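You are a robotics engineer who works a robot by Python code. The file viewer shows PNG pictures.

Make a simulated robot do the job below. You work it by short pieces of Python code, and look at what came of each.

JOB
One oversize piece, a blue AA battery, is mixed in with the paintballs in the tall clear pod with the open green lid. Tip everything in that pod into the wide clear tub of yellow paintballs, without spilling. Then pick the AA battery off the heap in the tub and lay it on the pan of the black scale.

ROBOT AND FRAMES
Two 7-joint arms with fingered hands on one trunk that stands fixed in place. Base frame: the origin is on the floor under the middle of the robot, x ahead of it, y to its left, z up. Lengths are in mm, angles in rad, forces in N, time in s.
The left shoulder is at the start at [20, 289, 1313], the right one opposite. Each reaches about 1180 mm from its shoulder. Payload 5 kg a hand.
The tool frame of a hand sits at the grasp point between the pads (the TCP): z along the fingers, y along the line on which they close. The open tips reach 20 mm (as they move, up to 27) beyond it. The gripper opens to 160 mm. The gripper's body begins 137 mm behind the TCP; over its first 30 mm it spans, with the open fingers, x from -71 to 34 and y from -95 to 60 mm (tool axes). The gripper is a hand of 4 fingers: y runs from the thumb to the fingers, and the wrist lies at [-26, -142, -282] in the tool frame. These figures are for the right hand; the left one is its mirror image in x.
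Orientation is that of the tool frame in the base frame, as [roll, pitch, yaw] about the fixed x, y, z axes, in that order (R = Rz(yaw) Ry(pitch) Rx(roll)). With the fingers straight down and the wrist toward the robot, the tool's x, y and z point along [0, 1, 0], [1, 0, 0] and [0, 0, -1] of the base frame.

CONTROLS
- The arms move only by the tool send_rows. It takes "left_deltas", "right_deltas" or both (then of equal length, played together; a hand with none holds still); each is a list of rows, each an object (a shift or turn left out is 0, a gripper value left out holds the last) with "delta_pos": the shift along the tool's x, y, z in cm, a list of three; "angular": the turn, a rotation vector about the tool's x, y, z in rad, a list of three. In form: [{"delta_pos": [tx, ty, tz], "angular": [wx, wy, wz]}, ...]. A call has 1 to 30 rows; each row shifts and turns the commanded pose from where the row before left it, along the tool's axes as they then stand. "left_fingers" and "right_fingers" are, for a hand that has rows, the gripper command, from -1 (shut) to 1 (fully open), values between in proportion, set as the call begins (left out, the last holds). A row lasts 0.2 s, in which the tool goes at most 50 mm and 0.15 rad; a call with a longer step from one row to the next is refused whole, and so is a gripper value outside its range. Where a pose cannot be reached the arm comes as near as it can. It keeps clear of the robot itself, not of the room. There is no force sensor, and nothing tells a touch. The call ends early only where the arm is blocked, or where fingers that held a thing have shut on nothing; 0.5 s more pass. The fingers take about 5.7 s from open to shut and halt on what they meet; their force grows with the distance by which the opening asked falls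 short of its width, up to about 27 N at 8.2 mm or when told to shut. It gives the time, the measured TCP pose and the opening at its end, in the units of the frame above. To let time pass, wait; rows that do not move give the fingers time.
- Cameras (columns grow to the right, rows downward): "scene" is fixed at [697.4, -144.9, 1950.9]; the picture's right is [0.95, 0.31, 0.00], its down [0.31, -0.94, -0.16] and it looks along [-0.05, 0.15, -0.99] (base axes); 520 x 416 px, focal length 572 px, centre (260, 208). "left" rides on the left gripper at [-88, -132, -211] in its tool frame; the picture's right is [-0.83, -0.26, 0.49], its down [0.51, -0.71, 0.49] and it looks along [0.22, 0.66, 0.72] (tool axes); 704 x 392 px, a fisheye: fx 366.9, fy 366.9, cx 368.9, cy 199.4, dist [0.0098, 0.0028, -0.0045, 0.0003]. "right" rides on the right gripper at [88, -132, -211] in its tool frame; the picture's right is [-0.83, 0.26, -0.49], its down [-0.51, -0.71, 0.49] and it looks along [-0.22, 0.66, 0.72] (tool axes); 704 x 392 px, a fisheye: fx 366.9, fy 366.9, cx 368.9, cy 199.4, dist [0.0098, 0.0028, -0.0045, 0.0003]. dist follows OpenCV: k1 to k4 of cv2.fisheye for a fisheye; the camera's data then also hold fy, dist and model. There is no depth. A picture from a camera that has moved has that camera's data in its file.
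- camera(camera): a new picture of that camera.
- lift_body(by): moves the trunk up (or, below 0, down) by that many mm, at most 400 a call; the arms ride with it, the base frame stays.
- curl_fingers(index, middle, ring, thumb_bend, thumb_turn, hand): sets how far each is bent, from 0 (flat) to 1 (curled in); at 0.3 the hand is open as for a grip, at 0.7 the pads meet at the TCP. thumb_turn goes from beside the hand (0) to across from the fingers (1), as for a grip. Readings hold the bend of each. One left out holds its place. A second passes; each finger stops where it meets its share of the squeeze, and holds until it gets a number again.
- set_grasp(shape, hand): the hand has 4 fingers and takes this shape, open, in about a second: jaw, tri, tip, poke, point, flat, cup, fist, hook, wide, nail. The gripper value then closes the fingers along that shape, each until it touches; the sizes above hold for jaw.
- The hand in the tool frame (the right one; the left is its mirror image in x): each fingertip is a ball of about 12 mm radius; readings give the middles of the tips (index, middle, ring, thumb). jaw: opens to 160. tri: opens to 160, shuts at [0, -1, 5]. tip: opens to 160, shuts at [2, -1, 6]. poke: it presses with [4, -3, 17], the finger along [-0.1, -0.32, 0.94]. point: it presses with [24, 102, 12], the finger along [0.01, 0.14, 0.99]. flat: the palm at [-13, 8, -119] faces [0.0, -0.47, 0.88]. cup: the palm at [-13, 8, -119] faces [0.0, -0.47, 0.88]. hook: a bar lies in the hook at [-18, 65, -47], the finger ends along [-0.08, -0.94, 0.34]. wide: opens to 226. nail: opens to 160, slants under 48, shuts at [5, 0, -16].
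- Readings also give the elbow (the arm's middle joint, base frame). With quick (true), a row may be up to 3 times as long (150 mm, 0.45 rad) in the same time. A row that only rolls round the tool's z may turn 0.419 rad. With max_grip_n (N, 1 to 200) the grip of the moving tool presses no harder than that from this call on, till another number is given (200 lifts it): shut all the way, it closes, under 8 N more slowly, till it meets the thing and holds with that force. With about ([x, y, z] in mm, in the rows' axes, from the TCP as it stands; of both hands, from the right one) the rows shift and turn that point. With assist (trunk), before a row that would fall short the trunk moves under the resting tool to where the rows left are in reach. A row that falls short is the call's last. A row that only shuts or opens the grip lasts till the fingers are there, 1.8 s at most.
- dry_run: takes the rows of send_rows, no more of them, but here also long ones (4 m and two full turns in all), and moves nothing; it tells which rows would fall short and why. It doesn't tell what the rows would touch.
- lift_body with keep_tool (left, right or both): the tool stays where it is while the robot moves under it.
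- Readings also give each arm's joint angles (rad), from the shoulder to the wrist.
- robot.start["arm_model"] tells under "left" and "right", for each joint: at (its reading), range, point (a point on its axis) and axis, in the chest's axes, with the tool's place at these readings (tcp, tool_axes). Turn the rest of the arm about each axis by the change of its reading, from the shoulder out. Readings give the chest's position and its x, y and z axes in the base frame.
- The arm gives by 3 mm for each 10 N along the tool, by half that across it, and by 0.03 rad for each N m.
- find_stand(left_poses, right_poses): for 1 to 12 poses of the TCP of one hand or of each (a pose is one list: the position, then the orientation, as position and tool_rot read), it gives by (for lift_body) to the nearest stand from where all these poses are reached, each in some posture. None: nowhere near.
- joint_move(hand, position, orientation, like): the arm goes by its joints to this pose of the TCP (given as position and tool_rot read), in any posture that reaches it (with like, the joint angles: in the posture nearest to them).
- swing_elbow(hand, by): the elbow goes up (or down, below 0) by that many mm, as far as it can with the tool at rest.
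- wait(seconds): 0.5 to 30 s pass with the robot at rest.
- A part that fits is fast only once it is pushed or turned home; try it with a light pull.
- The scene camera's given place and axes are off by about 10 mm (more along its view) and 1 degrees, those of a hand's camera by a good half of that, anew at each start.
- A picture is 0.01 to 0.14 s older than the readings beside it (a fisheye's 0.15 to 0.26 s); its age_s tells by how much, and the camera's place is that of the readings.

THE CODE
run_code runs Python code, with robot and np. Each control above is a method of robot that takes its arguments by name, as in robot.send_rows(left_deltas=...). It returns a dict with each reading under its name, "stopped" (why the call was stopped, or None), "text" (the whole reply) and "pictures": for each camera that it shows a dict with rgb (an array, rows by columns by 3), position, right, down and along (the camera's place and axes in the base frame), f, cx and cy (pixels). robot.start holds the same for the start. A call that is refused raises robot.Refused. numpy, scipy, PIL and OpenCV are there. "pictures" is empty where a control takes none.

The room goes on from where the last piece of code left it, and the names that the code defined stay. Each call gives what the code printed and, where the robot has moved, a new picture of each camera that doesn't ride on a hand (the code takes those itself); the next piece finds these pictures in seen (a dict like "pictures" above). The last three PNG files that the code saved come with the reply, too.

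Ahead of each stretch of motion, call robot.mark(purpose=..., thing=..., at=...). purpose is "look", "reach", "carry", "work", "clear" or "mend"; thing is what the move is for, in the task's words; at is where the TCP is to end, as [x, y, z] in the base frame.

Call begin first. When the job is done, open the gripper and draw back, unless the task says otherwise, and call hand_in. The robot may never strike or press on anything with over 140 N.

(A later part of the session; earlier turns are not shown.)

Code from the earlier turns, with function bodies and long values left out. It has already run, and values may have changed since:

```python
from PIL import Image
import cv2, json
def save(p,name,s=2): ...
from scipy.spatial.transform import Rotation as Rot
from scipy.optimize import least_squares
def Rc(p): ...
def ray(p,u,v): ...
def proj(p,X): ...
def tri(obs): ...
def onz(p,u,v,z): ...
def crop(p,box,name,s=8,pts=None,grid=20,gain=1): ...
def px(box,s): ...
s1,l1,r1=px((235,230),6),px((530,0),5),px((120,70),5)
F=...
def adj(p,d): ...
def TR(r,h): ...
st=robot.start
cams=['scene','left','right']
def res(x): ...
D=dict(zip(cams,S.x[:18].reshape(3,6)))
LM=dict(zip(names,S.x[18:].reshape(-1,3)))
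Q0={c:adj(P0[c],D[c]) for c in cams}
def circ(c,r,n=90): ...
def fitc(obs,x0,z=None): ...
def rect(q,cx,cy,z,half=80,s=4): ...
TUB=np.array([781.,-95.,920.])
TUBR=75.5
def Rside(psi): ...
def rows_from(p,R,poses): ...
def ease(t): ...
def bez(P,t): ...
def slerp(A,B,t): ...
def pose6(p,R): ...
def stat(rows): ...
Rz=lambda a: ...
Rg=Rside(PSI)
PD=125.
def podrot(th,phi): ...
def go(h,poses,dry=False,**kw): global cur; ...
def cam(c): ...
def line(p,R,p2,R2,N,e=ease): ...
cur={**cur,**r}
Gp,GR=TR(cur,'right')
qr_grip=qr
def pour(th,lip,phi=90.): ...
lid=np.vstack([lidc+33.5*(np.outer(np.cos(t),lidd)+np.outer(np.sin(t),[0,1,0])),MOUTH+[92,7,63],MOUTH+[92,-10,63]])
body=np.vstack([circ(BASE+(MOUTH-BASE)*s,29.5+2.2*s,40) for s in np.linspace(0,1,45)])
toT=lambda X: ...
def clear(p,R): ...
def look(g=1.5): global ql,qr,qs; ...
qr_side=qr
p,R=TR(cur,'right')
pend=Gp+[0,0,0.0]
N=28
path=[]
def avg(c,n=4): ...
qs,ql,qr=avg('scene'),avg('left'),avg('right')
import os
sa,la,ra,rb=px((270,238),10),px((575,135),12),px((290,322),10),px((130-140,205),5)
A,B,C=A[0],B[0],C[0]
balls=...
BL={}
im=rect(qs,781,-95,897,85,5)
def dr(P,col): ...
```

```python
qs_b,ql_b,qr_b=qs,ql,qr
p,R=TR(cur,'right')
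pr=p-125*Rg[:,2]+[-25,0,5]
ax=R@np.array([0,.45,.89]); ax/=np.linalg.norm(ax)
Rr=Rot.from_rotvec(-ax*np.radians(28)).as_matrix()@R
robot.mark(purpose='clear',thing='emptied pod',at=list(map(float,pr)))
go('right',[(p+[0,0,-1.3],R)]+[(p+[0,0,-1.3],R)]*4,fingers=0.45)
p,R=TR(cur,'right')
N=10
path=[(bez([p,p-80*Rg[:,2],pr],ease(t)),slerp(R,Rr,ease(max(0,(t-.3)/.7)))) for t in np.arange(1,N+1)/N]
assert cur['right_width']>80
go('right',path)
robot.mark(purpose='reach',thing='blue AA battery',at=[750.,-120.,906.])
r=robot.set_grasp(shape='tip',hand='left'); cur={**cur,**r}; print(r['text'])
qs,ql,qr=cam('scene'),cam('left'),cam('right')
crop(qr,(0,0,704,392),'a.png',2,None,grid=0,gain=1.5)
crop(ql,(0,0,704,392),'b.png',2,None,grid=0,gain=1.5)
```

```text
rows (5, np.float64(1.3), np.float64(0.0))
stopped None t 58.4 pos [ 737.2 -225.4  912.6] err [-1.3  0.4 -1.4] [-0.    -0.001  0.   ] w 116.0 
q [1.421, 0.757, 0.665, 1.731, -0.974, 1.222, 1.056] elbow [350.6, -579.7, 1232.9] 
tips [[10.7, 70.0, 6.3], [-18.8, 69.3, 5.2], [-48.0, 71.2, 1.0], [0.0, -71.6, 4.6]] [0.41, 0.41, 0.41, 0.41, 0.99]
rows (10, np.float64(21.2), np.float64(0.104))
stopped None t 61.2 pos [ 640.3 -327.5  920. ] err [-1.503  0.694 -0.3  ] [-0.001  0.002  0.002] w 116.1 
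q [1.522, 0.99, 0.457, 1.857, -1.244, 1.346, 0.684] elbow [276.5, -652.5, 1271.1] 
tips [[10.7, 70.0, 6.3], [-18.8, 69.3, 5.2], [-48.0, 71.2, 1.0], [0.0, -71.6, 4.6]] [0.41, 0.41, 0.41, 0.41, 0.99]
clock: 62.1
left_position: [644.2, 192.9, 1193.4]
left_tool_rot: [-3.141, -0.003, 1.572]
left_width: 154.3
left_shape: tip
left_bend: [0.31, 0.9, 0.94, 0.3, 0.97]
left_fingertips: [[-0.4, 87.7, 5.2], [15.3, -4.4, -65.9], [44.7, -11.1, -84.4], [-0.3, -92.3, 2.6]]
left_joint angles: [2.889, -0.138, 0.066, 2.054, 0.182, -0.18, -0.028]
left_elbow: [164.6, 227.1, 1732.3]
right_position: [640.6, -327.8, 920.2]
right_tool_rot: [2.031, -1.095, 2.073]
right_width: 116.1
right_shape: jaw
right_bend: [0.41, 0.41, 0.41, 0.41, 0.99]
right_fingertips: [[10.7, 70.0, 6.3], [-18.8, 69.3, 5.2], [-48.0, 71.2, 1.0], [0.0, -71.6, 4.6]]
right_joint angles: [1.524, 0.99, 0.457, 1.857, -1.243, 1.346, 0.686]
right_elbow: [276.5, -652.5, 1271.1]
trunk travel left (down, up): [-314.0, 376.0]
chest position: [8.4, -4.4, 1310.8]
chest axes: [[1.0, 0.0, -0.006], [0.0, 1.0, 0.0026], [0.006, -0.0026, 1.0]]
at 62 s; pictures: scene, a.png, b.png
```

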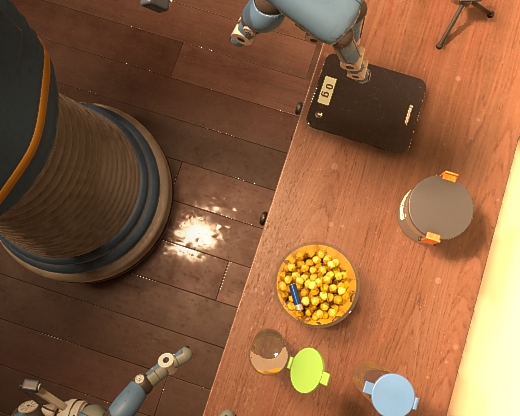

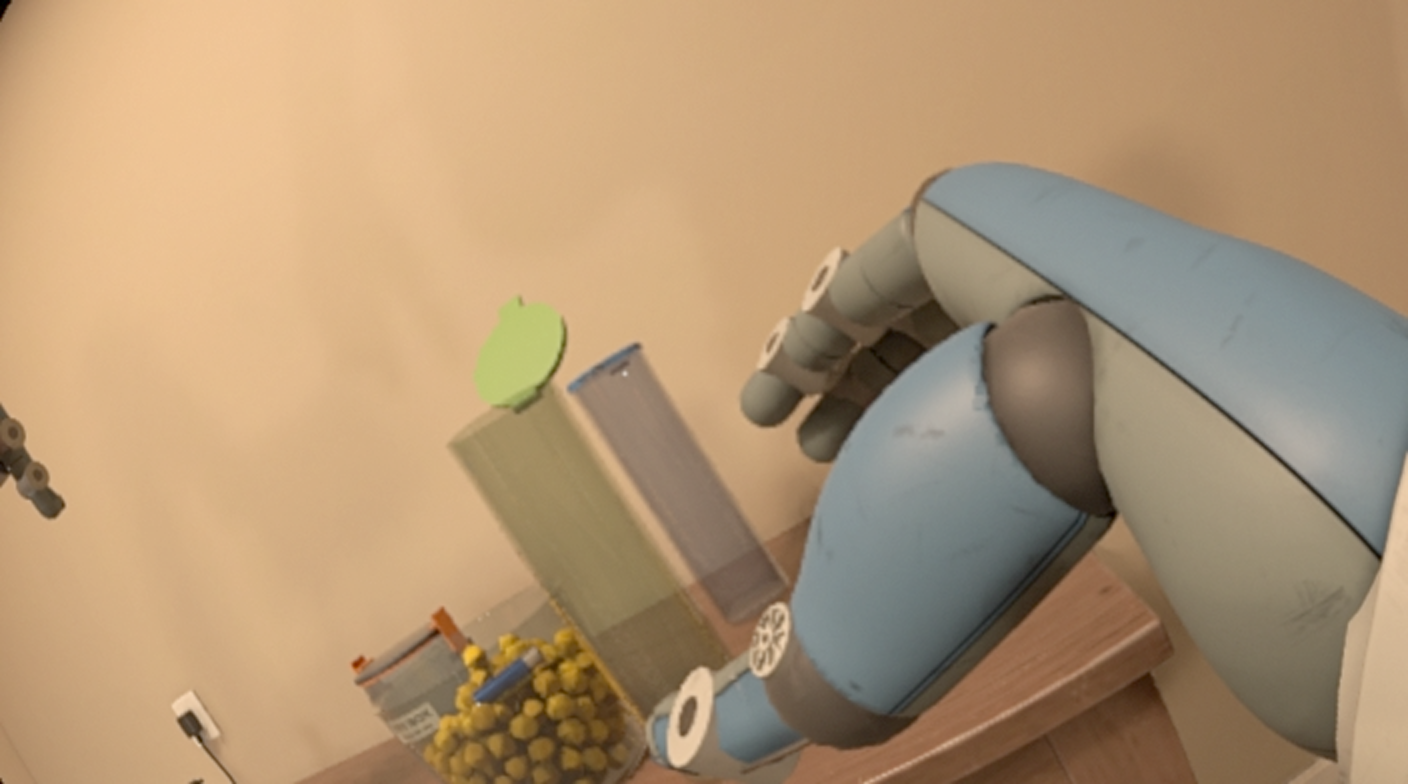

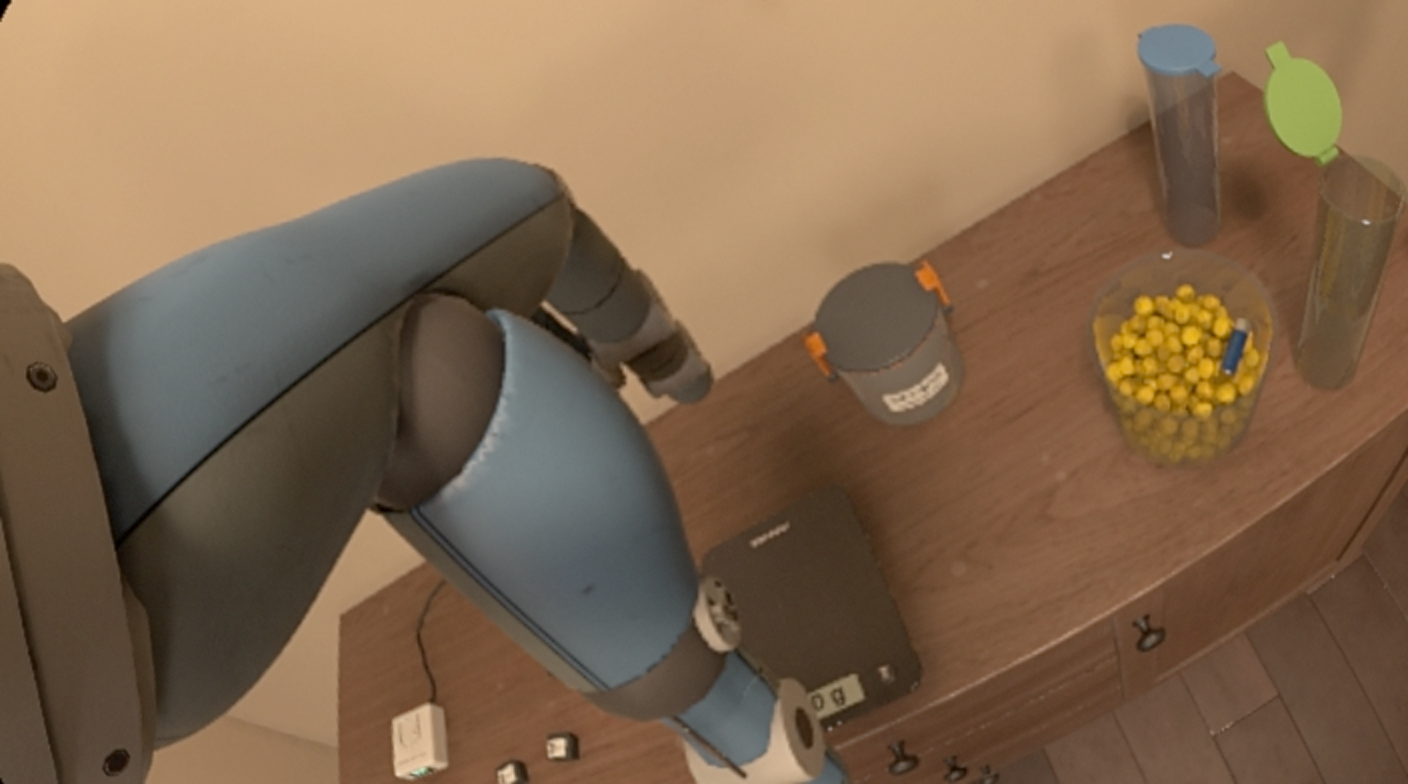

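```python
BC=np.array([753.5,-127.5,894.]); U=np.array([.58,-.815,0]); U/=np.linalg.norm(U); V=np.array([-U[1],U[0],0]); Z=np.array([0,0,1.])
BF=np.array([U,V,Z]); b2w=lambda a:BC+np.array(a)@BF; w2b=lambda X:(np.array(X)-BC)@BF.T
def Rpick(tilt,lean,yaw=0):
    R0=np.array([-U,V,-Z]).T
    return Rot.from_rotvec(-V*np.radians(lean)).as_matrix()@Rot.from_rotvec(-U*np.radians(tilt)).as_matrix()@Rz(yaw)@R0
Rp=Rpick(9,5,-2); print(np.linalg.det(Rp),BF@(-Rp[:,2]))
pk=b2w([-7,2,6])-Rp@[-2,-1,6]; hov=pk+[0,0,48]+5*V
print(pk,hov,'cam',pk+Rp@[-88,-132,-211],'wrist',pk+Rp@[26,-142,-282])
podW=np.vstack([body,lid])+[-5,0,0]
for pp in (pk,hov):
    L=(podW-pp)@Rp; lo,hi=np.array([-39,-107,-206]),np.array([80,103,17])
    print('pod to hand box',np.linalg.norm(np.maximum(0,np.maximum(lo-L,L-hi)),axis=1).min(),'to camera',np.linalg.norm(L-[-88,-132,-211],axis=1).min())
p,R=TR(cur,'left')
N=22
path=[(bez([p,p+[40,-120,-30],hov+[-10,35,110],hov],.25*t+.75*ease(t)),slerp(R,Rp,ease(min(1,t/.9)))) for t in np.arange(1,N+1)/N]
print([round(np.linalg.norm(np.maximum(0,np.maximum(lo-(podW-a)@b,(podW-a)@b-hi)),axis=1).min()) for a,b in path])
go('left',path+[(pk,Rp)],dry=True)
```

```text
1.0000000000000002 [-0.086  0.156  0.984]
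[ 751.27  -117.478  905.566] [ 755.344 -114.579  953.566] cam [ 706.074 -226.99  1141.475] wrist [ 640.682 -126.194 1202.312]
pod to hand box 14.556707288146193 to camera 120.09562488104001
pod to hand box 14.290544147429983 to camera 155.2299959600982
[372, 363, 352, 339, 323, 305, 284, 261, 234, 205, 176, 147, 119, 94, 72, 54, 41, 31, 24, 19, 16, 14]
rows (23, np.float64(48.3), np.float64(0.046))
every row is in reach
left fingertips at the last pose, as now bent (base frame): [[822.0, -71.0, 888.0], [741.0, -95.0, 972.0], [721.0, -72.0, 987.0], [671.0, -167.0, 918.0]]
at 62 s; pictures: scene
```

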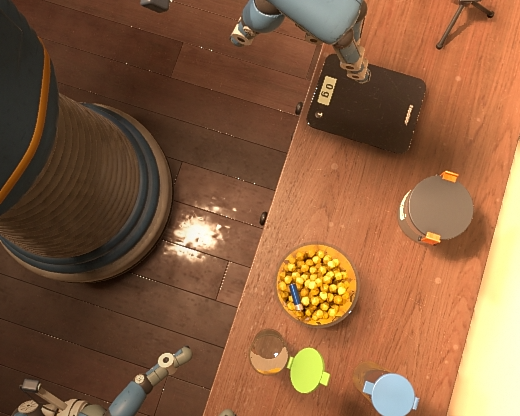

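```python
N=24
path=[(bez([p,p+[40,-120,-30],hov+[-10,35,110],hov],.25*t+.75*ease(t)),slerp(R,Rp,ease(min(1,t/.9)))) for t in np.arange(1,N+1)/N]
robot.mark(purpose='reach',thing='blue AA battery',at=list(map(float,pk)))
go('left',path,fingers=-0.76)
def tips():
    p,R=TR(cur,'left'); return p+np.array(cur['left_fingertips'])@R.T
def sph(q,c,r,n=36):
    d=c-q['position']; d/=np.linalg.norm(d); a=np.cross(d,Z); a/=np.linalg.norm(a); b=np.cross(d,a); t=np.linspace(0,2*np.pi,n)
    return c+r*(np.outer(np.cos(t),a)+np.outer(np.sin(t),b))
def box(q,c,w,h):
    u,v=proj(q,c)[0]; H,W=q['rgb'].shape[:2]; x0=int(np.clip(u-w/2,0,W-w)); y0=int(np.clip(v-h/2,0,H-h)); return (x0,y0,x0+w,y0+h)
def look2(c=None):
    global qs,ql,qr,bl,br
    qs,ql,qr=cam('scene'),avg('left',3),avg('right',3); T=tips(); print('tips in battery frame',w2b(T))
    c=BC+[0,0,15] if c is None else c
    ov=lambda q:np.vstack([sph(q,T[0],12),sph(q,T[3],12),circ(TUB,TUBR),[b2w([u,0,0]) for u in np.linspace(-25,25,11)]])
    bl=box(ql,c,220,180); br=box(qr,c,150,130); print(bl,br)
    crop(ql,bl,'a.png',5,ov(ql),gain=1.6); crop(qr,br,'b.png',7,ov(qr),gain=1.6)
    crop(qr,(0,0,704,392),'c.png',2,None,grid=0,gain=1.5)
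look2()
```

```text
rows (24, np.float64(25.7), np.float64(0.042))
stopped None t 67.6 pos [ 754.9 -116.4  952.4] err [-0.444 -1.821 -1.166] [ 0.003 -0.002  0.002] w 20.7 
q [2.126, -0.4, 0.459, 1.244, -0.944, -0.757, 1.833] elbow [383.7, 101.9, 1499.0] 
tips [[-3.4, 21.9, 6.5], [16.2, -5.4, -74.7], [44.9, -11.5, -87.1], [-0.1, -24.2, 3.9]] [0.64, 0.93, 0.95, 0.65, 1.0]
tips in battery frame [[ -3.169  28.025  48.931]
 [-31.193  14.731 131.155]
 [-61.145  11.724 141.573]
 [ -9.015 -16.923  58.332]]
(284, 202, 504, 382) (171, 262, 321, 392)
at 68 s; pictures: scene, a.png, b.png, c.png
```

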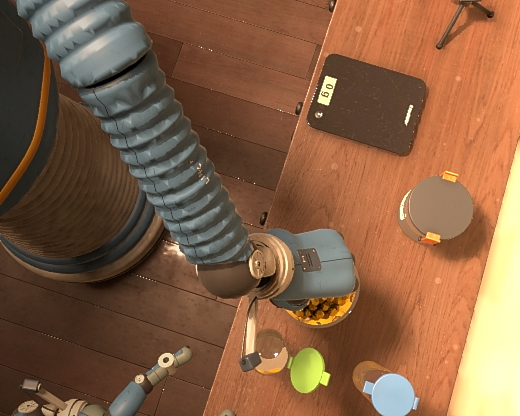

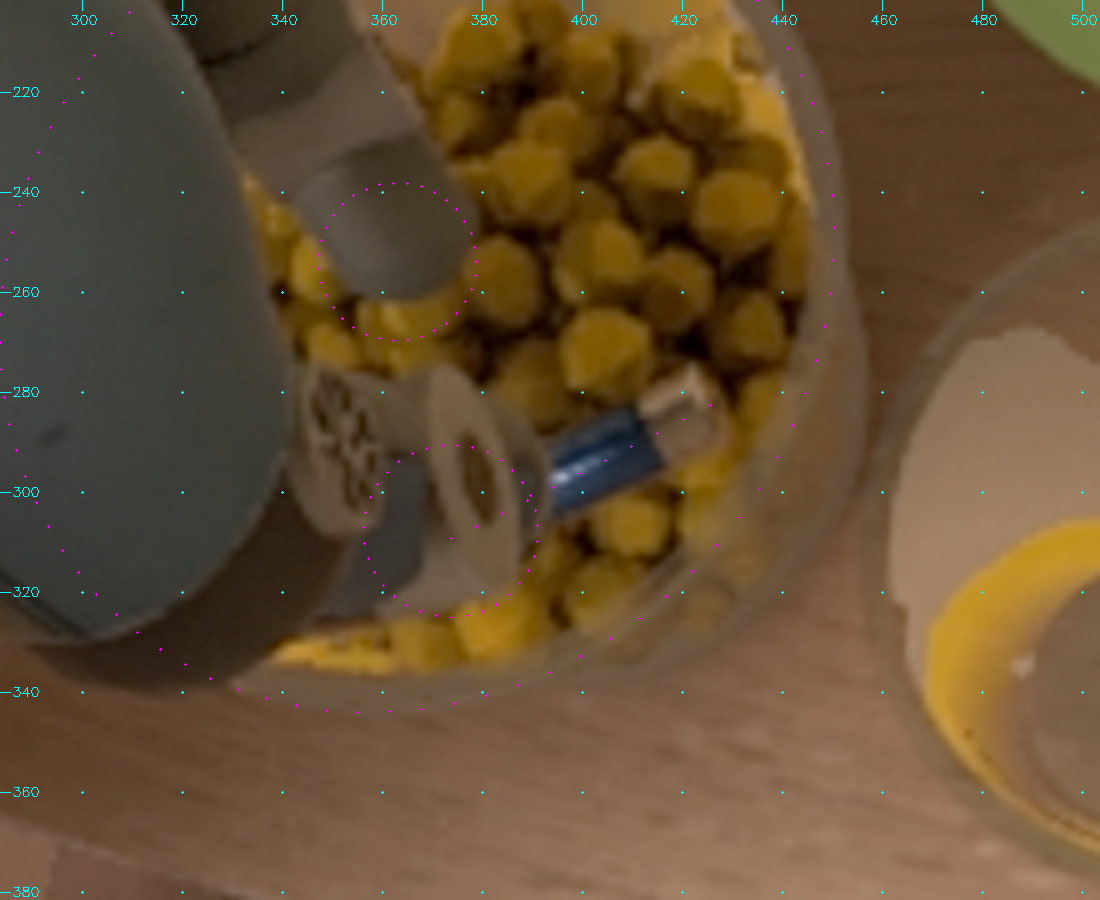

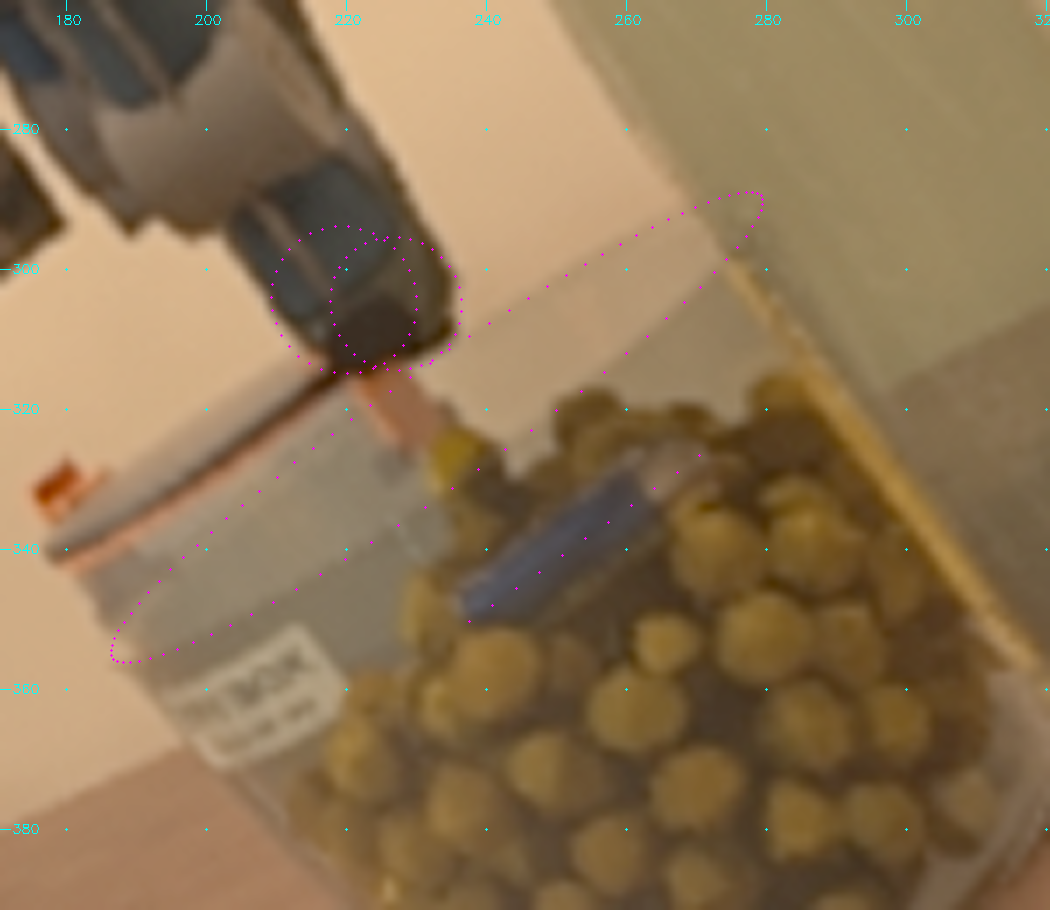

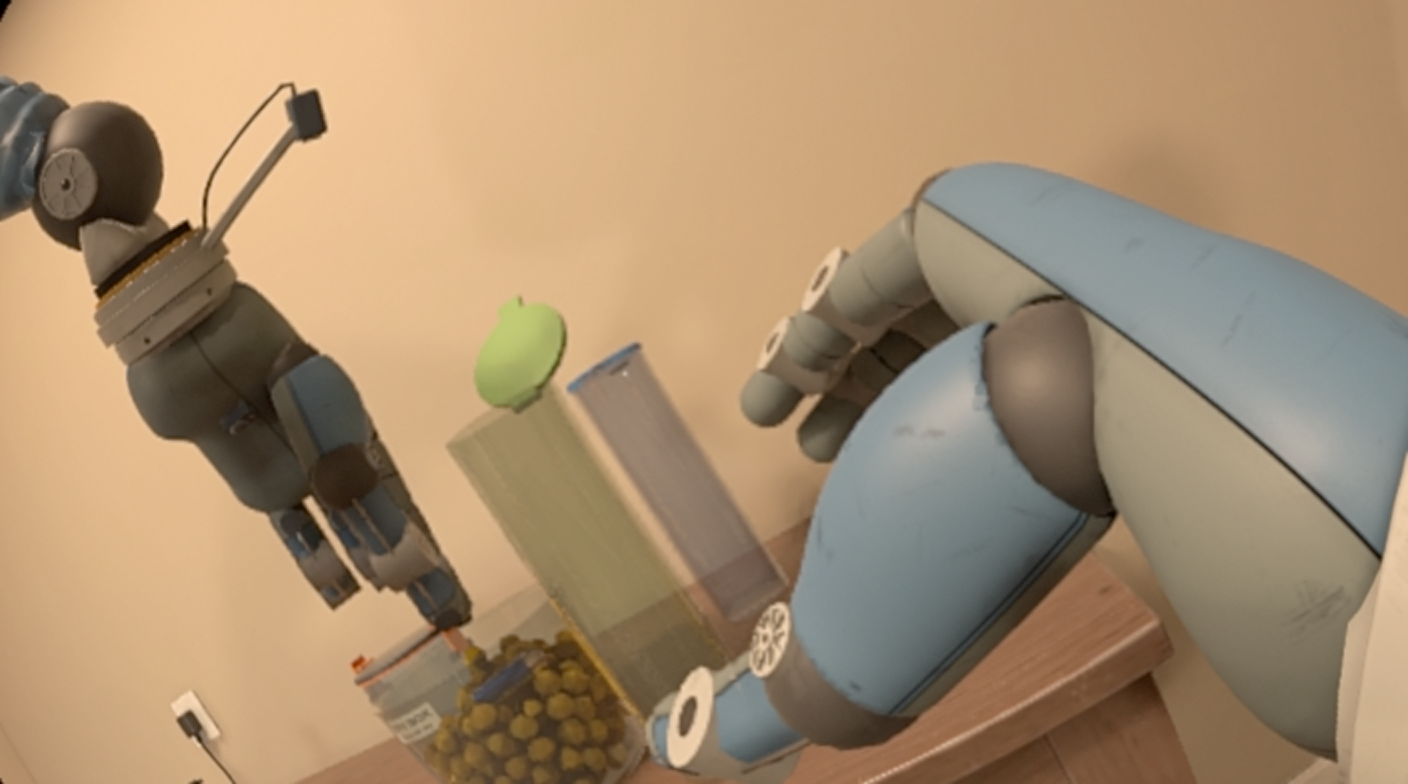

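```python
lc,rc=px(bl,5),px(br,7)
p,R=TR(cur,'left')
def ontoolx(u,v,x):
    o,d=ray(ql,u,v); o=(o-p)@R; d=d@R; return o+d*(x-o[0])/d[0]
for x in (-12,-15,-18): print('thumb distal joint',ontoolx(*lc(472,480),x),'next',ontoolx(*lc(335,440),x))
o=tri([(ql,*lc(472,480)),(qr,*rc(305,90))]); print((o[0]-p)@R,o[1])
for k,o in {'side':[(qs_b,*sa(355,628)),(ql_b,*la(435,342)),(ql,*lc(606,353))],
'low':[(qs_b,*sa(345,543)),(ql_b,*la(382,463)),(ql,*lc(534,385))],
'under':[(qs_b,*sa(228,600)),(ql,*lc(634,518))],
'outlow':[(qs_b,*sa(138,568)),(ql,*lc(545,560)),(ql_b,*la(607,530))],
'B':[(qs_b,*sa(283,666)),(ql,*lc(650,440)),(qr,*rc(648,478))],
'C':[(qs_b,*sa(298,720)),(ql,*lc(708,415)),(qr,*rc(695,455))],
'A':[(qs_b,*sa(225,468)),(ql_b,*la(472,612)),(qr,*rc(467,608))],
'peak':[(qs_b,*sa(418,468)),(ql_b,*la(245,398)),(qr,*rc(466,465))],
'in2':[(qs_b,*sa(452,630)),(ql,*lc(600,262))],
'in3':[(qs_b,*sa(445,535)),(ql,*lc(500,282))],
'out1':[(qs_b,*sa(128,480)),(ql_b,*la(578,688)),(ql,*lc(500,625)),(qr,*rc(490,675))],
'endin':[(qs_b,*sa(297,427)),(ql_b,*la(328,590)),(qr,*rc(440,600))],
}.items():
    x=tri(o); print(k,w2b(x[0]),x[1])
for a in [(360,712),(360,678),(550,672),(520,660),(665,597),(640,590)]:
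    X=onz(ql,*lc(*a),921); print('rim',a,w2b(X),np.linalg.norm((X-TUB)[:2]))
crop(ql,bl,'a.png',5,None,gain=2.2)
```

```text
thumb distal joint [-12.    -27.61  -13.476] next [-12.    -34.552 -49.879]
thumb distal joint [-15.    -31.695 -21.311] next [-15.    -38.362 -56.276]
thumb distal joint [-18.    -35.78  -29.147] next [-18.    -42.173 -62.674]
[-17.007 -33.765 -25.21 ] [0.5, 0.5]
side [12.556 14.236  5.543] [1.2, 0.5, 1.5]
low [-2.424 17.791 -2.515] [1.1, 1.0, 1.7]
under [  0.496  -4.526 -26.524] [0.6, 0.6]
outlow [-10.221 -16.94   10.779] [3.6, 3.3, 0.9]
B [14.306 -0.84   2.352] [0.5, 0.7, 1.0]
C [24.136 -1.192  0.766] [0.3, 0.4, 0.2]
A [-23.45   -0.587   2.363] [1.2, 1.2, 0.5]
peak [-11.359  33.388  17.005] [1.2, 0.4, 1.1]
in2 [18.174 31.269  2.266] [1.1, 1.1]
in3 [ 1.441 35.24   6.128] [1.0, 1.0]
out1 [-25.647 -16.842  -5.434] [1.0, 1.1, 1.4, 1.0]
endin [-27.076  16.314   3.042] [1.2, 1.0, 1.1]
rim (360, 712) [-42.116 -27.343  27.   ] 75.51405295076935
rim (360, 678) [-40.073 -22.329  27.   ] 70.10600169035749
rim (550, 672) [-11.654 -34.417  27.   ] 75.67513023980801
rim (520, 660) [-15.199 -30.683  27.   ] 72.0835904241826
rim (665, 597) [  9.01  -31.839  27.   ] 75.65682763786066
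rim (640, 590) [  6.021 -29.124  27.   ] 72.29484573806113
at 68 s; pictures: a.png
```

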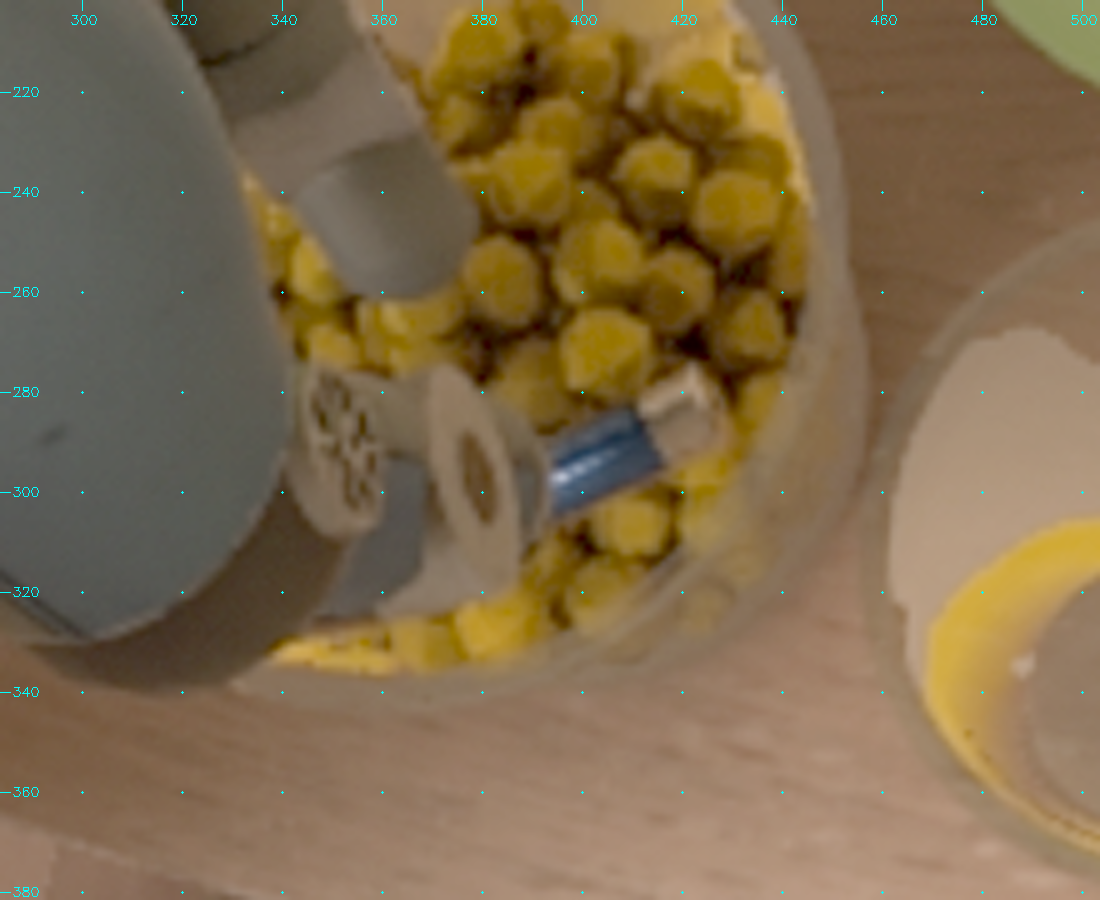

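```python
def tile(q,c,w,s,g=1.5,r=12):
    b=box(q,c,w,w); crop(q,b,'/tmp/t.png',s,np.vstack([sph(q,c,r),c]),grid=10,gain=g); print(b,proj(q,c)[0],round(np.linalg.norm(c-q['position'])/q['f'],2)); return np.array(Image.open('/tmp/t.png'))
def tw(p,R,t): return p+R@np.array(t)
pl0,Rl0=TR(st,'left'); pr0,Rr0=TR(st,'right'); prn,Rrn=TR(cur,'right')
row1=[tile(Q0['scene'],tw(pl0,Rl0,st['left_fingertips'][3]),40,9,1),tile(Q0['scene'],tw(pl0,Rl0,st['left_fingertips'][0]),40,9,1),tile(qs_b,tw(np.array([738.5,-225.8,915.3]),GR,[0.4,-42.8,5.2]),40,9,1),tile(qs,tw(prn,Rrn,cur['right_fingertips'][3]),40,9,1)]
row2=[tile(Q0['right'],tw(pr0,Rr0,st['right_fingertips'][0]),60,6),tile(qr_grip,tw(Gp,GR,[10,35.7,6.3]),60,6),tile(qr_grip,tw(Gp,GR,[1.5,-43,4.6]),60,6),tile(qr,tw(prn,Rrn,cur['right_fingertips'][0]),60,6)]
T=tips()
row3=[tile(Q0['left'],tw(pl0,Rl0,st['left_fingertips'][0]),60,6),tile(ql,T[0],60,6,2),tile(ql,T[3],60,6,2),tile(qr,T[3],60,6,2)]
Image.fromarray(np.vstack([np.hstack(r) for r in (row1,row2,row3)])).save('a.png')
```

```text
(217, 13, 257, 53) [237.293  33.178] 1.48
(339, 57, 379, 97) [359.029  77.815] 1.46
(239, 306, 279, 346) [259.355 326.166] 1.81
(161, 334, 201, 374) [181.568 354.986] 1.88
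(359, 154, 419, 214) [389.447 184.714] 0.87
(341, 205, 401, 265) [371.926 235.882] 0.78
(323, 301, 383, 361) [353.499 331.221] 0.68
(353, 172, 413, 232) [383.586 202.878] 0.84
(319, 156, 379, 216) [349.212 186.874] 0.87
(332, 223, 392, 283) [362.955 253.844] 0.76
(343, 277, 403, 337) [373.664 307.686] 0.7
(189, 274, 249, 334) [219.688 304.395] 1.18
at 68 s; pictures: t.png, a.png
```

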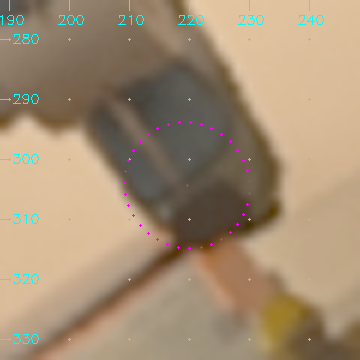

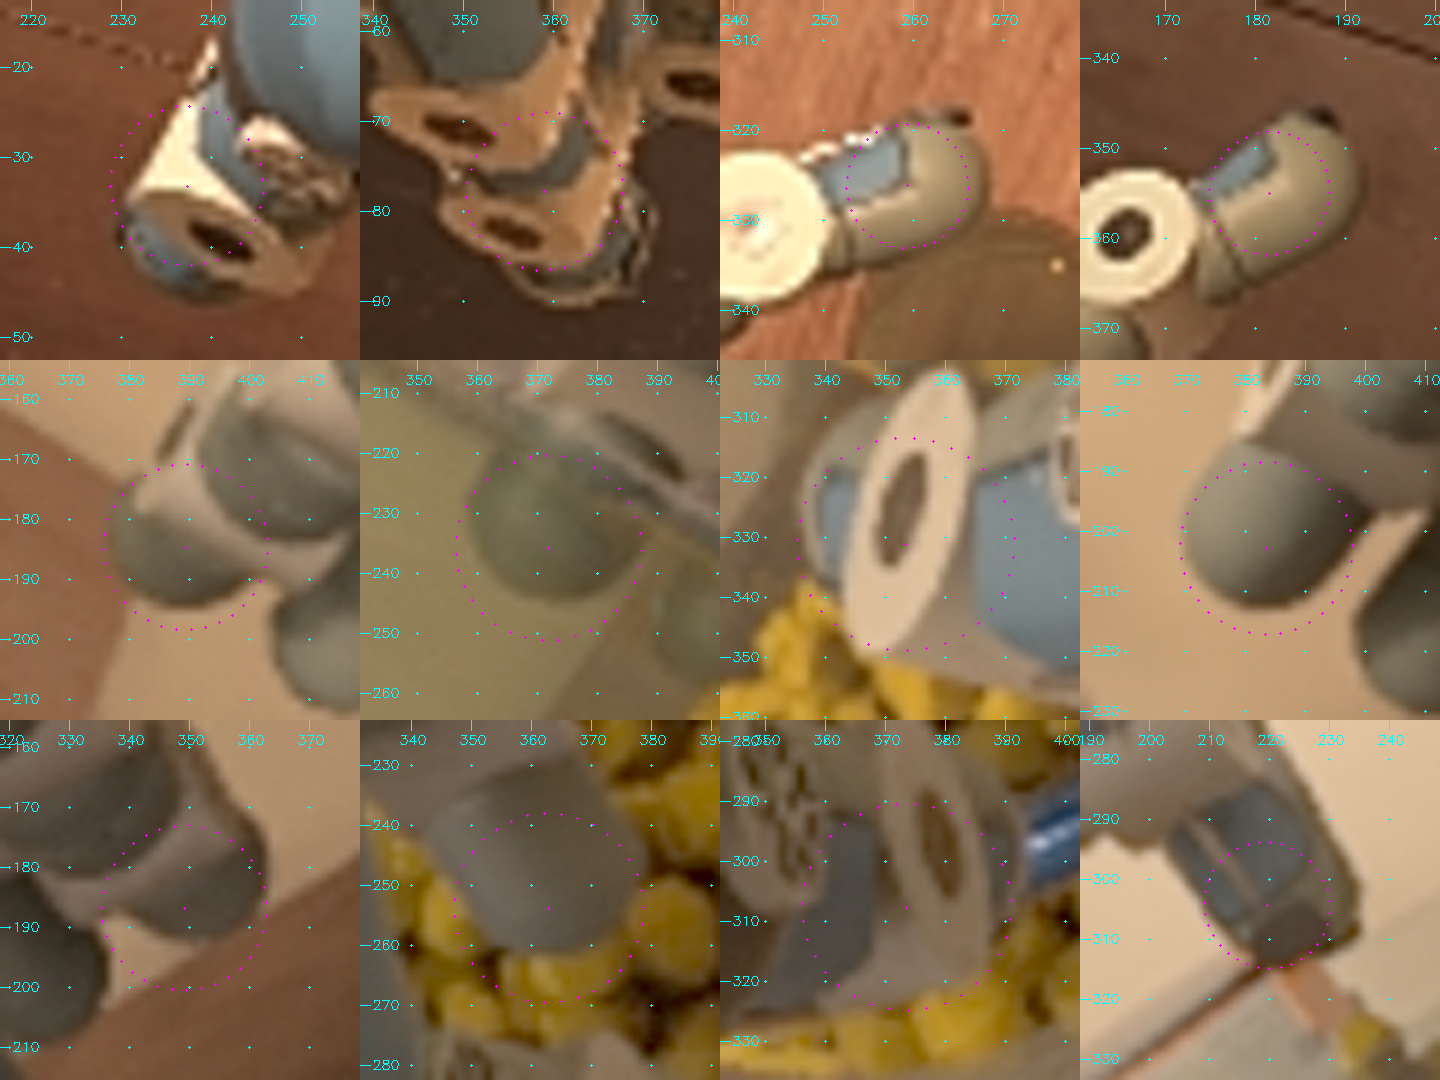

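```python
views={'r0':Q0['right'],'rside':qr_side,'rb':qr_b,'rnow':qr,'l0':Q0['left'],'s':Q0['scene']}
ims=[];BX={}
for k,q in views.items():
    b=box(q,np.array([930,90,870.]),130,130); BX[k]=b; crop(q,b,'/tmp/t.bmp',4,None,grid=0,gain=1.6 if k!='s' else 1); ims.append(np.array(Image.open('/tmp/t.bmp')))
print(BX)
Image.fromarray(np.vstack([np.hstack(ims[:3]),np.hstack(ims[3:])])).save('a.png')
crop(ql,(0,0,704,392),'b.png',2,np.array(list(LM.values())),grid=0,gain=1.8)
crop(qs,(235,320,435,416),'c.png',6,None,grid=0)
```

```text
{'r0': (86, 10, 216, 140), 'rside': (62, 39, 192, 169), 'rb': (215, 262, 345, 392), 'rnow': (149, 262, 279, 392), 'l0': (393, 111, 523, 241), 's': (351, 150, 481, 280)}
at 68 s; pictures: a.png, b.png, c.png
```

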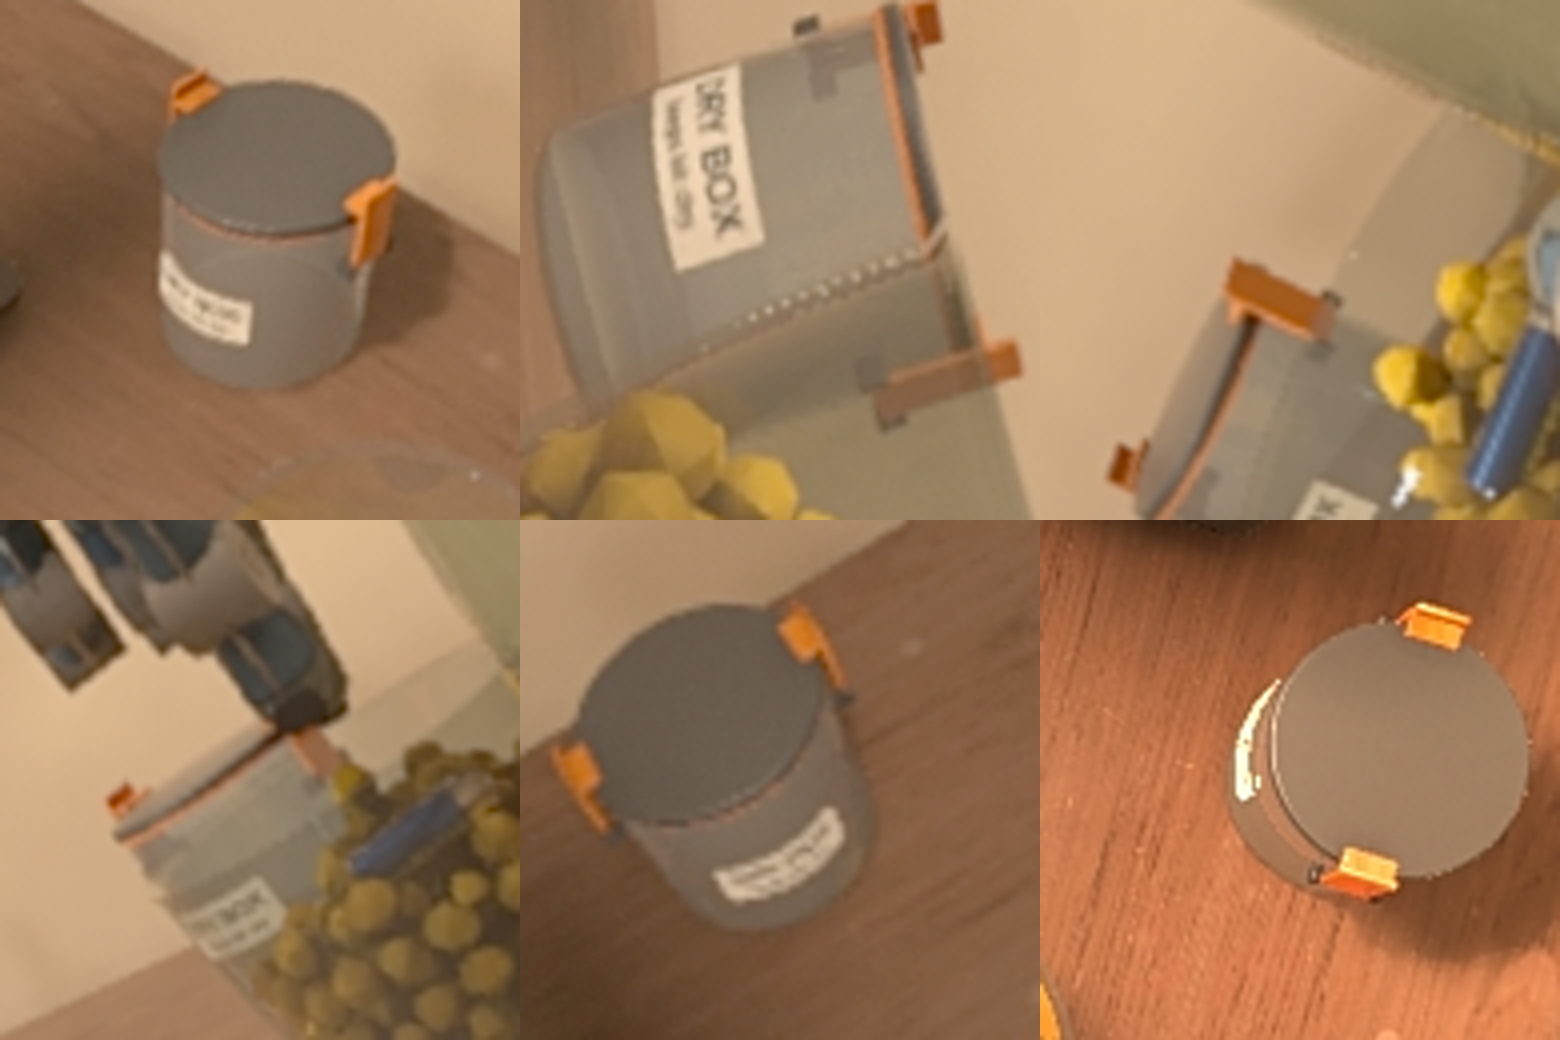

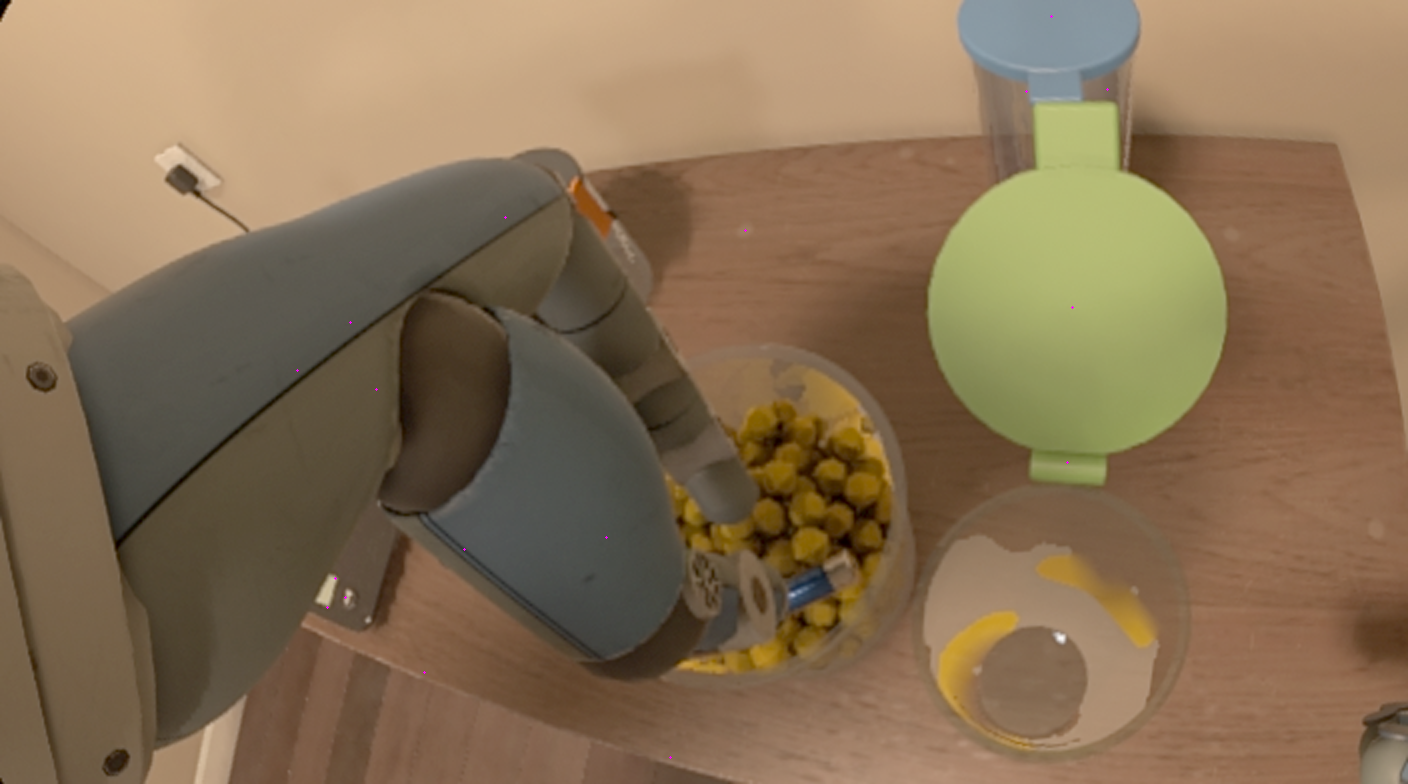

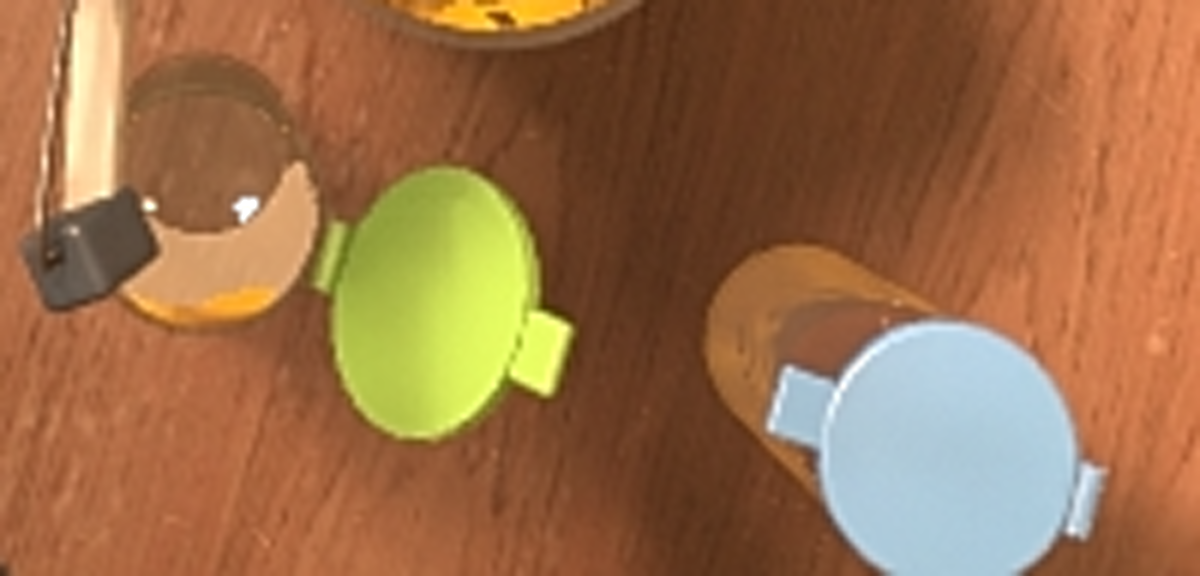

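```python
ql_h,qr_h,qs_h=ql,qr,qs
VW={'scene':(Q0['scene'],'scene'),'left':(Q0['left'],'left'),'right':(Q0['right'],'right'),'rside':(qr_side,'right'),'rb':(qr_b,'right'),'rnow':(qr_h,'right'),'lb':(ql_b,'left'),'lnow':(ql_h,'left'),'rgrip':(qr_grip,'right')}
m=lambda k,i,j:(lambda X,Y:px(BX[k],4)(X-520*i,Y-520*j))
m_r0,m_rs,m_rb,m_rn,m_l0,m_s=m('r0',0,0),m('rside',1,0),m('rb',2,0),m('rnow',0,1),m('l0',1,1),m('s',2,1)
h2=px((0,0),2); s3=px((235,320),6)
F2={k:dict(v) for k,v in F.items()}
F2['labT']=dict(right=m_r0(251,301),rside=m_rs(765,243),rb=m_rb(1314,480),rnow=m_rn(261,875),left=m_l0(836,806))
F2['labB']=dict(right=m_r0(248,345),rside=m_rs(676,272),rb=m_rb(1378,505),rnow=m_rn(292,920),left=m_l0(847,836))
F2['spot3']['lnow']=h2(743,231); F2['dispA']['lnow']=h2(338,578); F2['dispB']['lnow']=h2(329,606); F2['T']['lnow']=h2(349,596)
F2['tabL2']=dict(scene=s3(573,323),lnow=h2(1035,103)); F2['tabR2']=dict(scene=s3(553,395),lnow=h2(1117,103)); F2['hinge2']=dict(scene=s3(331,257),lnow=h2(1068,468),rnow=h2(527,398))
F2['corner']=dict(left=l1(432,184),lnow=h2(1336,143))
F2['side']=dict(scene=sa(355,628),lb=la(435,342),lnow=lc(606,353),rside=rb(1005,352))
F2['low']=dict(scene=sa(345,543),lb=la(382,463),lnow=lc(534,385))
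F2['B']=dict(scene=sa(283,666),lnow=lc(650,440),rnow=rc(648,478),rside=rb(975,485),rb=ra(520,255))
F2['C']=dict(scene=sa(298,720),lnow=lc(708,415),rnow=rc(695,455),rside=rb(1005,548))
F2['A']=dict(scene=sa(225,468),lb=la(472,612),rnow=rc(467,608),rb=ra(385,618))
F2['peak']=dict(scene=sa(418,468),lb=la(245,398),rnow=rc(466,465),rb=ra(175,335),rside=rb(997,68))
F2['endin']=dict(scene=sa(297,427),lb=la(328,590),rb=ra(230,585),rside=rb(850,90))
F2['out1']=dict(scene=sa(128,480),lb=la(578,688),lnow=lc(500,625),rnow=rc(490,675),rside=rb(785,275))
T=tips()
KN=[('scene',tw(pl0,Rl0,st['left_fingertips'][3]),(238.2,37.8),1.5),('scene',tw(pl0,Rl0,st['left_fingertips'][0]),(362.7,80.7),2),
('scene',tw(np.array([738.5,-225.8,915.3]),GR,[0.4,-42.8,5.2]),(260.9,325.8),.9),('scene',tw(prn,Rrn,cur['right_fingertips'][3]),(184.4,353.8),.9),
('right',tw(pr0,Rr0,st['right_fingertips'][0]),(389.3,181.7),2),('rnow',tw(prn,Rrn,cur['right_fingertips'][0]),(383.2,199.2),2),('rgrip',tw(Gp,GR,[10,35.7,6.3]),(372.7,230.3),3),
('left',tw(pl0,Rl0,st['left_fingertips'][0]),(349.7,179.),2),('lnow',T[0],(363.2,246.7),2)]
nm=list(F2); vk=list(VW)
def solve(useK):
    def res(x,show=False):
        Dd=dict(zip(cams,x[:18].reshape(3,6))); E=dict(zip(vk,x[18:18+6*len(vk)].reshape(-1,6))); X=dict(zip(nm,x[18+6*len(vk):].reshape(-1,3))); r=[]
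        for v,(q,c) in VW.items():
            q=adj(q,Dd[c]+E[v]); ks=[k for k in nm if v in F2[k]]
            if ks:
                e=proj(q,np.array([X[k] for k in ks]))-np.array([F2[k][v] for k in ks]); r+=list((e/(.5 if v in cams else .9)).ravel())
                if show: print(v,round(np.sqrt((e**2).mean()),2),E[v])
            for vv,Xk,uv,sg in KN:
                if vv==v:
                    e=proj(q,Xk)[0]-uv
                    if useK: r+=list(e/sg)
                    if show: print('   tip',v,e)
            r+=list(E[v]/(np.array([.7,.7,.7,.002,.002,.002])*(.01 if v=='scene' else 1)))
        for c in cams: r+=list((D[c]+Dd[c])/(np.array([6,6,10,.01,.01,.01])*(1 if c=='scene' else .6)))
        z=np.array([X['spot%d'%i][2] for i in (1,2,3,4)]); r+=list((z-z.mean())/.5)
        return np.array(r)
    x0=np.r_[np.zeros(18+6*len(vk)),np.concatenate([tri([(VW[v][0],*uv) for v,uv in F2[k].items()])[0] for k in nm])]
    S=least_squares(res,x0,x_scale='jac',loss='soft_l1',max_nfev=40); res(S.x,True)
    X=dict(zip(nm,S.x[18+6*len(vk):].reshape(-1,3))); print('cost',S.cost,S.x[:18].reshape(3,6))
    for k in ['A','B','C','low','side','endin','peak','out1']: print(k,w2b(X[k]))
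    print([ (k,X[k]) for k in ['spot1','logo','dispA','dispB','T']])
    return S,X
Sa,Xa=solve(False); Sb,Xb=solve(True)
```

```text
scene 0.28 [-0.  0. -0.  0. -0.  0.]
   tip scene [ 1.752 -3.265]
   tip scene [-1.638 -1.477]
   tip scene [0.03  0.837]
   tip scene [-1.14   1.342]
left 0.34 [ 0.083  0.003 -0.057 -0.     0.    -0.002]
   tip left [0.332 3.103]
right 0.29 [ 0.012 -0.194 -0.053  0.001 -0.     0.001]
   tip right [ 0.233 -0.083]
rside 1.49 [ 0.023  0.126  0.062 -0.    -0.    -0.   ]
rb 1.47 [-0.01  -0.098  0.004 -0.    -0.    -0.   ]
rnow 0.84 [-0.009  0.267 -0.02  -0.     0.    -0.   ]
   tip rnow [ 0.285 -0.62 ]
lb 0.48 [-0.03   0.013  0.02  -0.    -0.     0.   ]
lnow 0.62 [-0.084  0.087 -0.013  0.    -0.     0.001]
   tip lnow [0.956 0.998]
   tip rgrip [-0.998  1.183]
cost 46.92052106133781 [[-0.825  1.201 -3.108  0.003 -0.003 -0.003]
 [-0.299  3.883 -3.302 -0.001 -0.001 -0.001]
 [ 1.183  3.522 -1.332  0.001 -0.004 -0.003]]
A [-25.356  -2.114  -3.358]
B [11.25  -4.336 -1.68 ]
C [21.584 -4.361 -2.357]
low [-5.06  15.647 -5.68 ]
side [ 8.984 12.032  5.013]
endin [-28.771  13.809   0.716]
peak [-14.138  31.875  14.546]
out1 [-28.093 -19.778  -7.714]
[('spot1', array([751.228, 154.802, 799.66 ])), ('logo', array([865.156, 301.568, 816.718])), ('dispA', array([701.035, 270.128, 816.585])), ('dispB', array([676.699, 270.356, 816.028])), ('T', array([690.068, 245.44 , 819.488]))]
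scene 0.28 [-0.  0. -0. -0. -0.  0.]
   tip scene [ 2.141 -2.007]
   tip scene [-1.607 -0.324]
   tip scene [0.474 0.579]
   tip scene [-0.36   0.883]
left 0.35 [ 0.023  0.108 -0.09  -0.     0.    -0.002]
   tip left [0.357 2.019]
right 0.29 [ 0.054 -0.126 -0.048  0.001 -0.     0.001]
   tip right [-0.282 -0.292]
rside 1.5 [ 0.014  0.172  0.002 -0.    -0.    -0.   ]
rb 1.47 [ 0.018 -0.177  0.045  0.     0.    -0.   ]
rnow 0.83 [ 0.015  0.168 -0.014 -0.     0.    -0.   ]
   tip rnow [-0.135 -0.508]
lb 0.47 [-0.025  0.042  0.017 -0.    -0.     0.   ]
lnow 0.63 [-0.03  -0.04   0.02   0.    -0.     0.001]
   tip lnow [0.607 0.141]
   tip rgrip [-1.226  0.858]
cost 50.86132754353511 [[ 0.048 -2.741 -6.316 -0.001 -0.004 -0.003]
 [-0.321  4.717 -3.808 -0.001 -0.001 -0.002]
 [ 1.362  3.651 -2.303  0.001 -0.003 -0.004]]
A [-25.365  -2.813  -3.766]
B [11.304 -5.016 -2.012]
C [21.668 -5.015 -2.687]
low [-5.012 15.013 -6.04 ]
side [ 9.064 11.402  4.654]
endin [-28.826  13.177   0.327]
peak [-14.148  31.307  14.184]
out1 [-28.122 -20.478  -8.101]
[('spot1', array([750.623, 154.752, 798.725])), ('logo', array([864.754, 301.982, 815.439])), ('dispA', array([700.221, 270.237, 815.621])), ('dispB', array([675.84 , 270.437, 815.076])), ('T', array([689.255, 245.508, 818.569]))]
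at 68 s; pictures: none, as the robot has not moved
```

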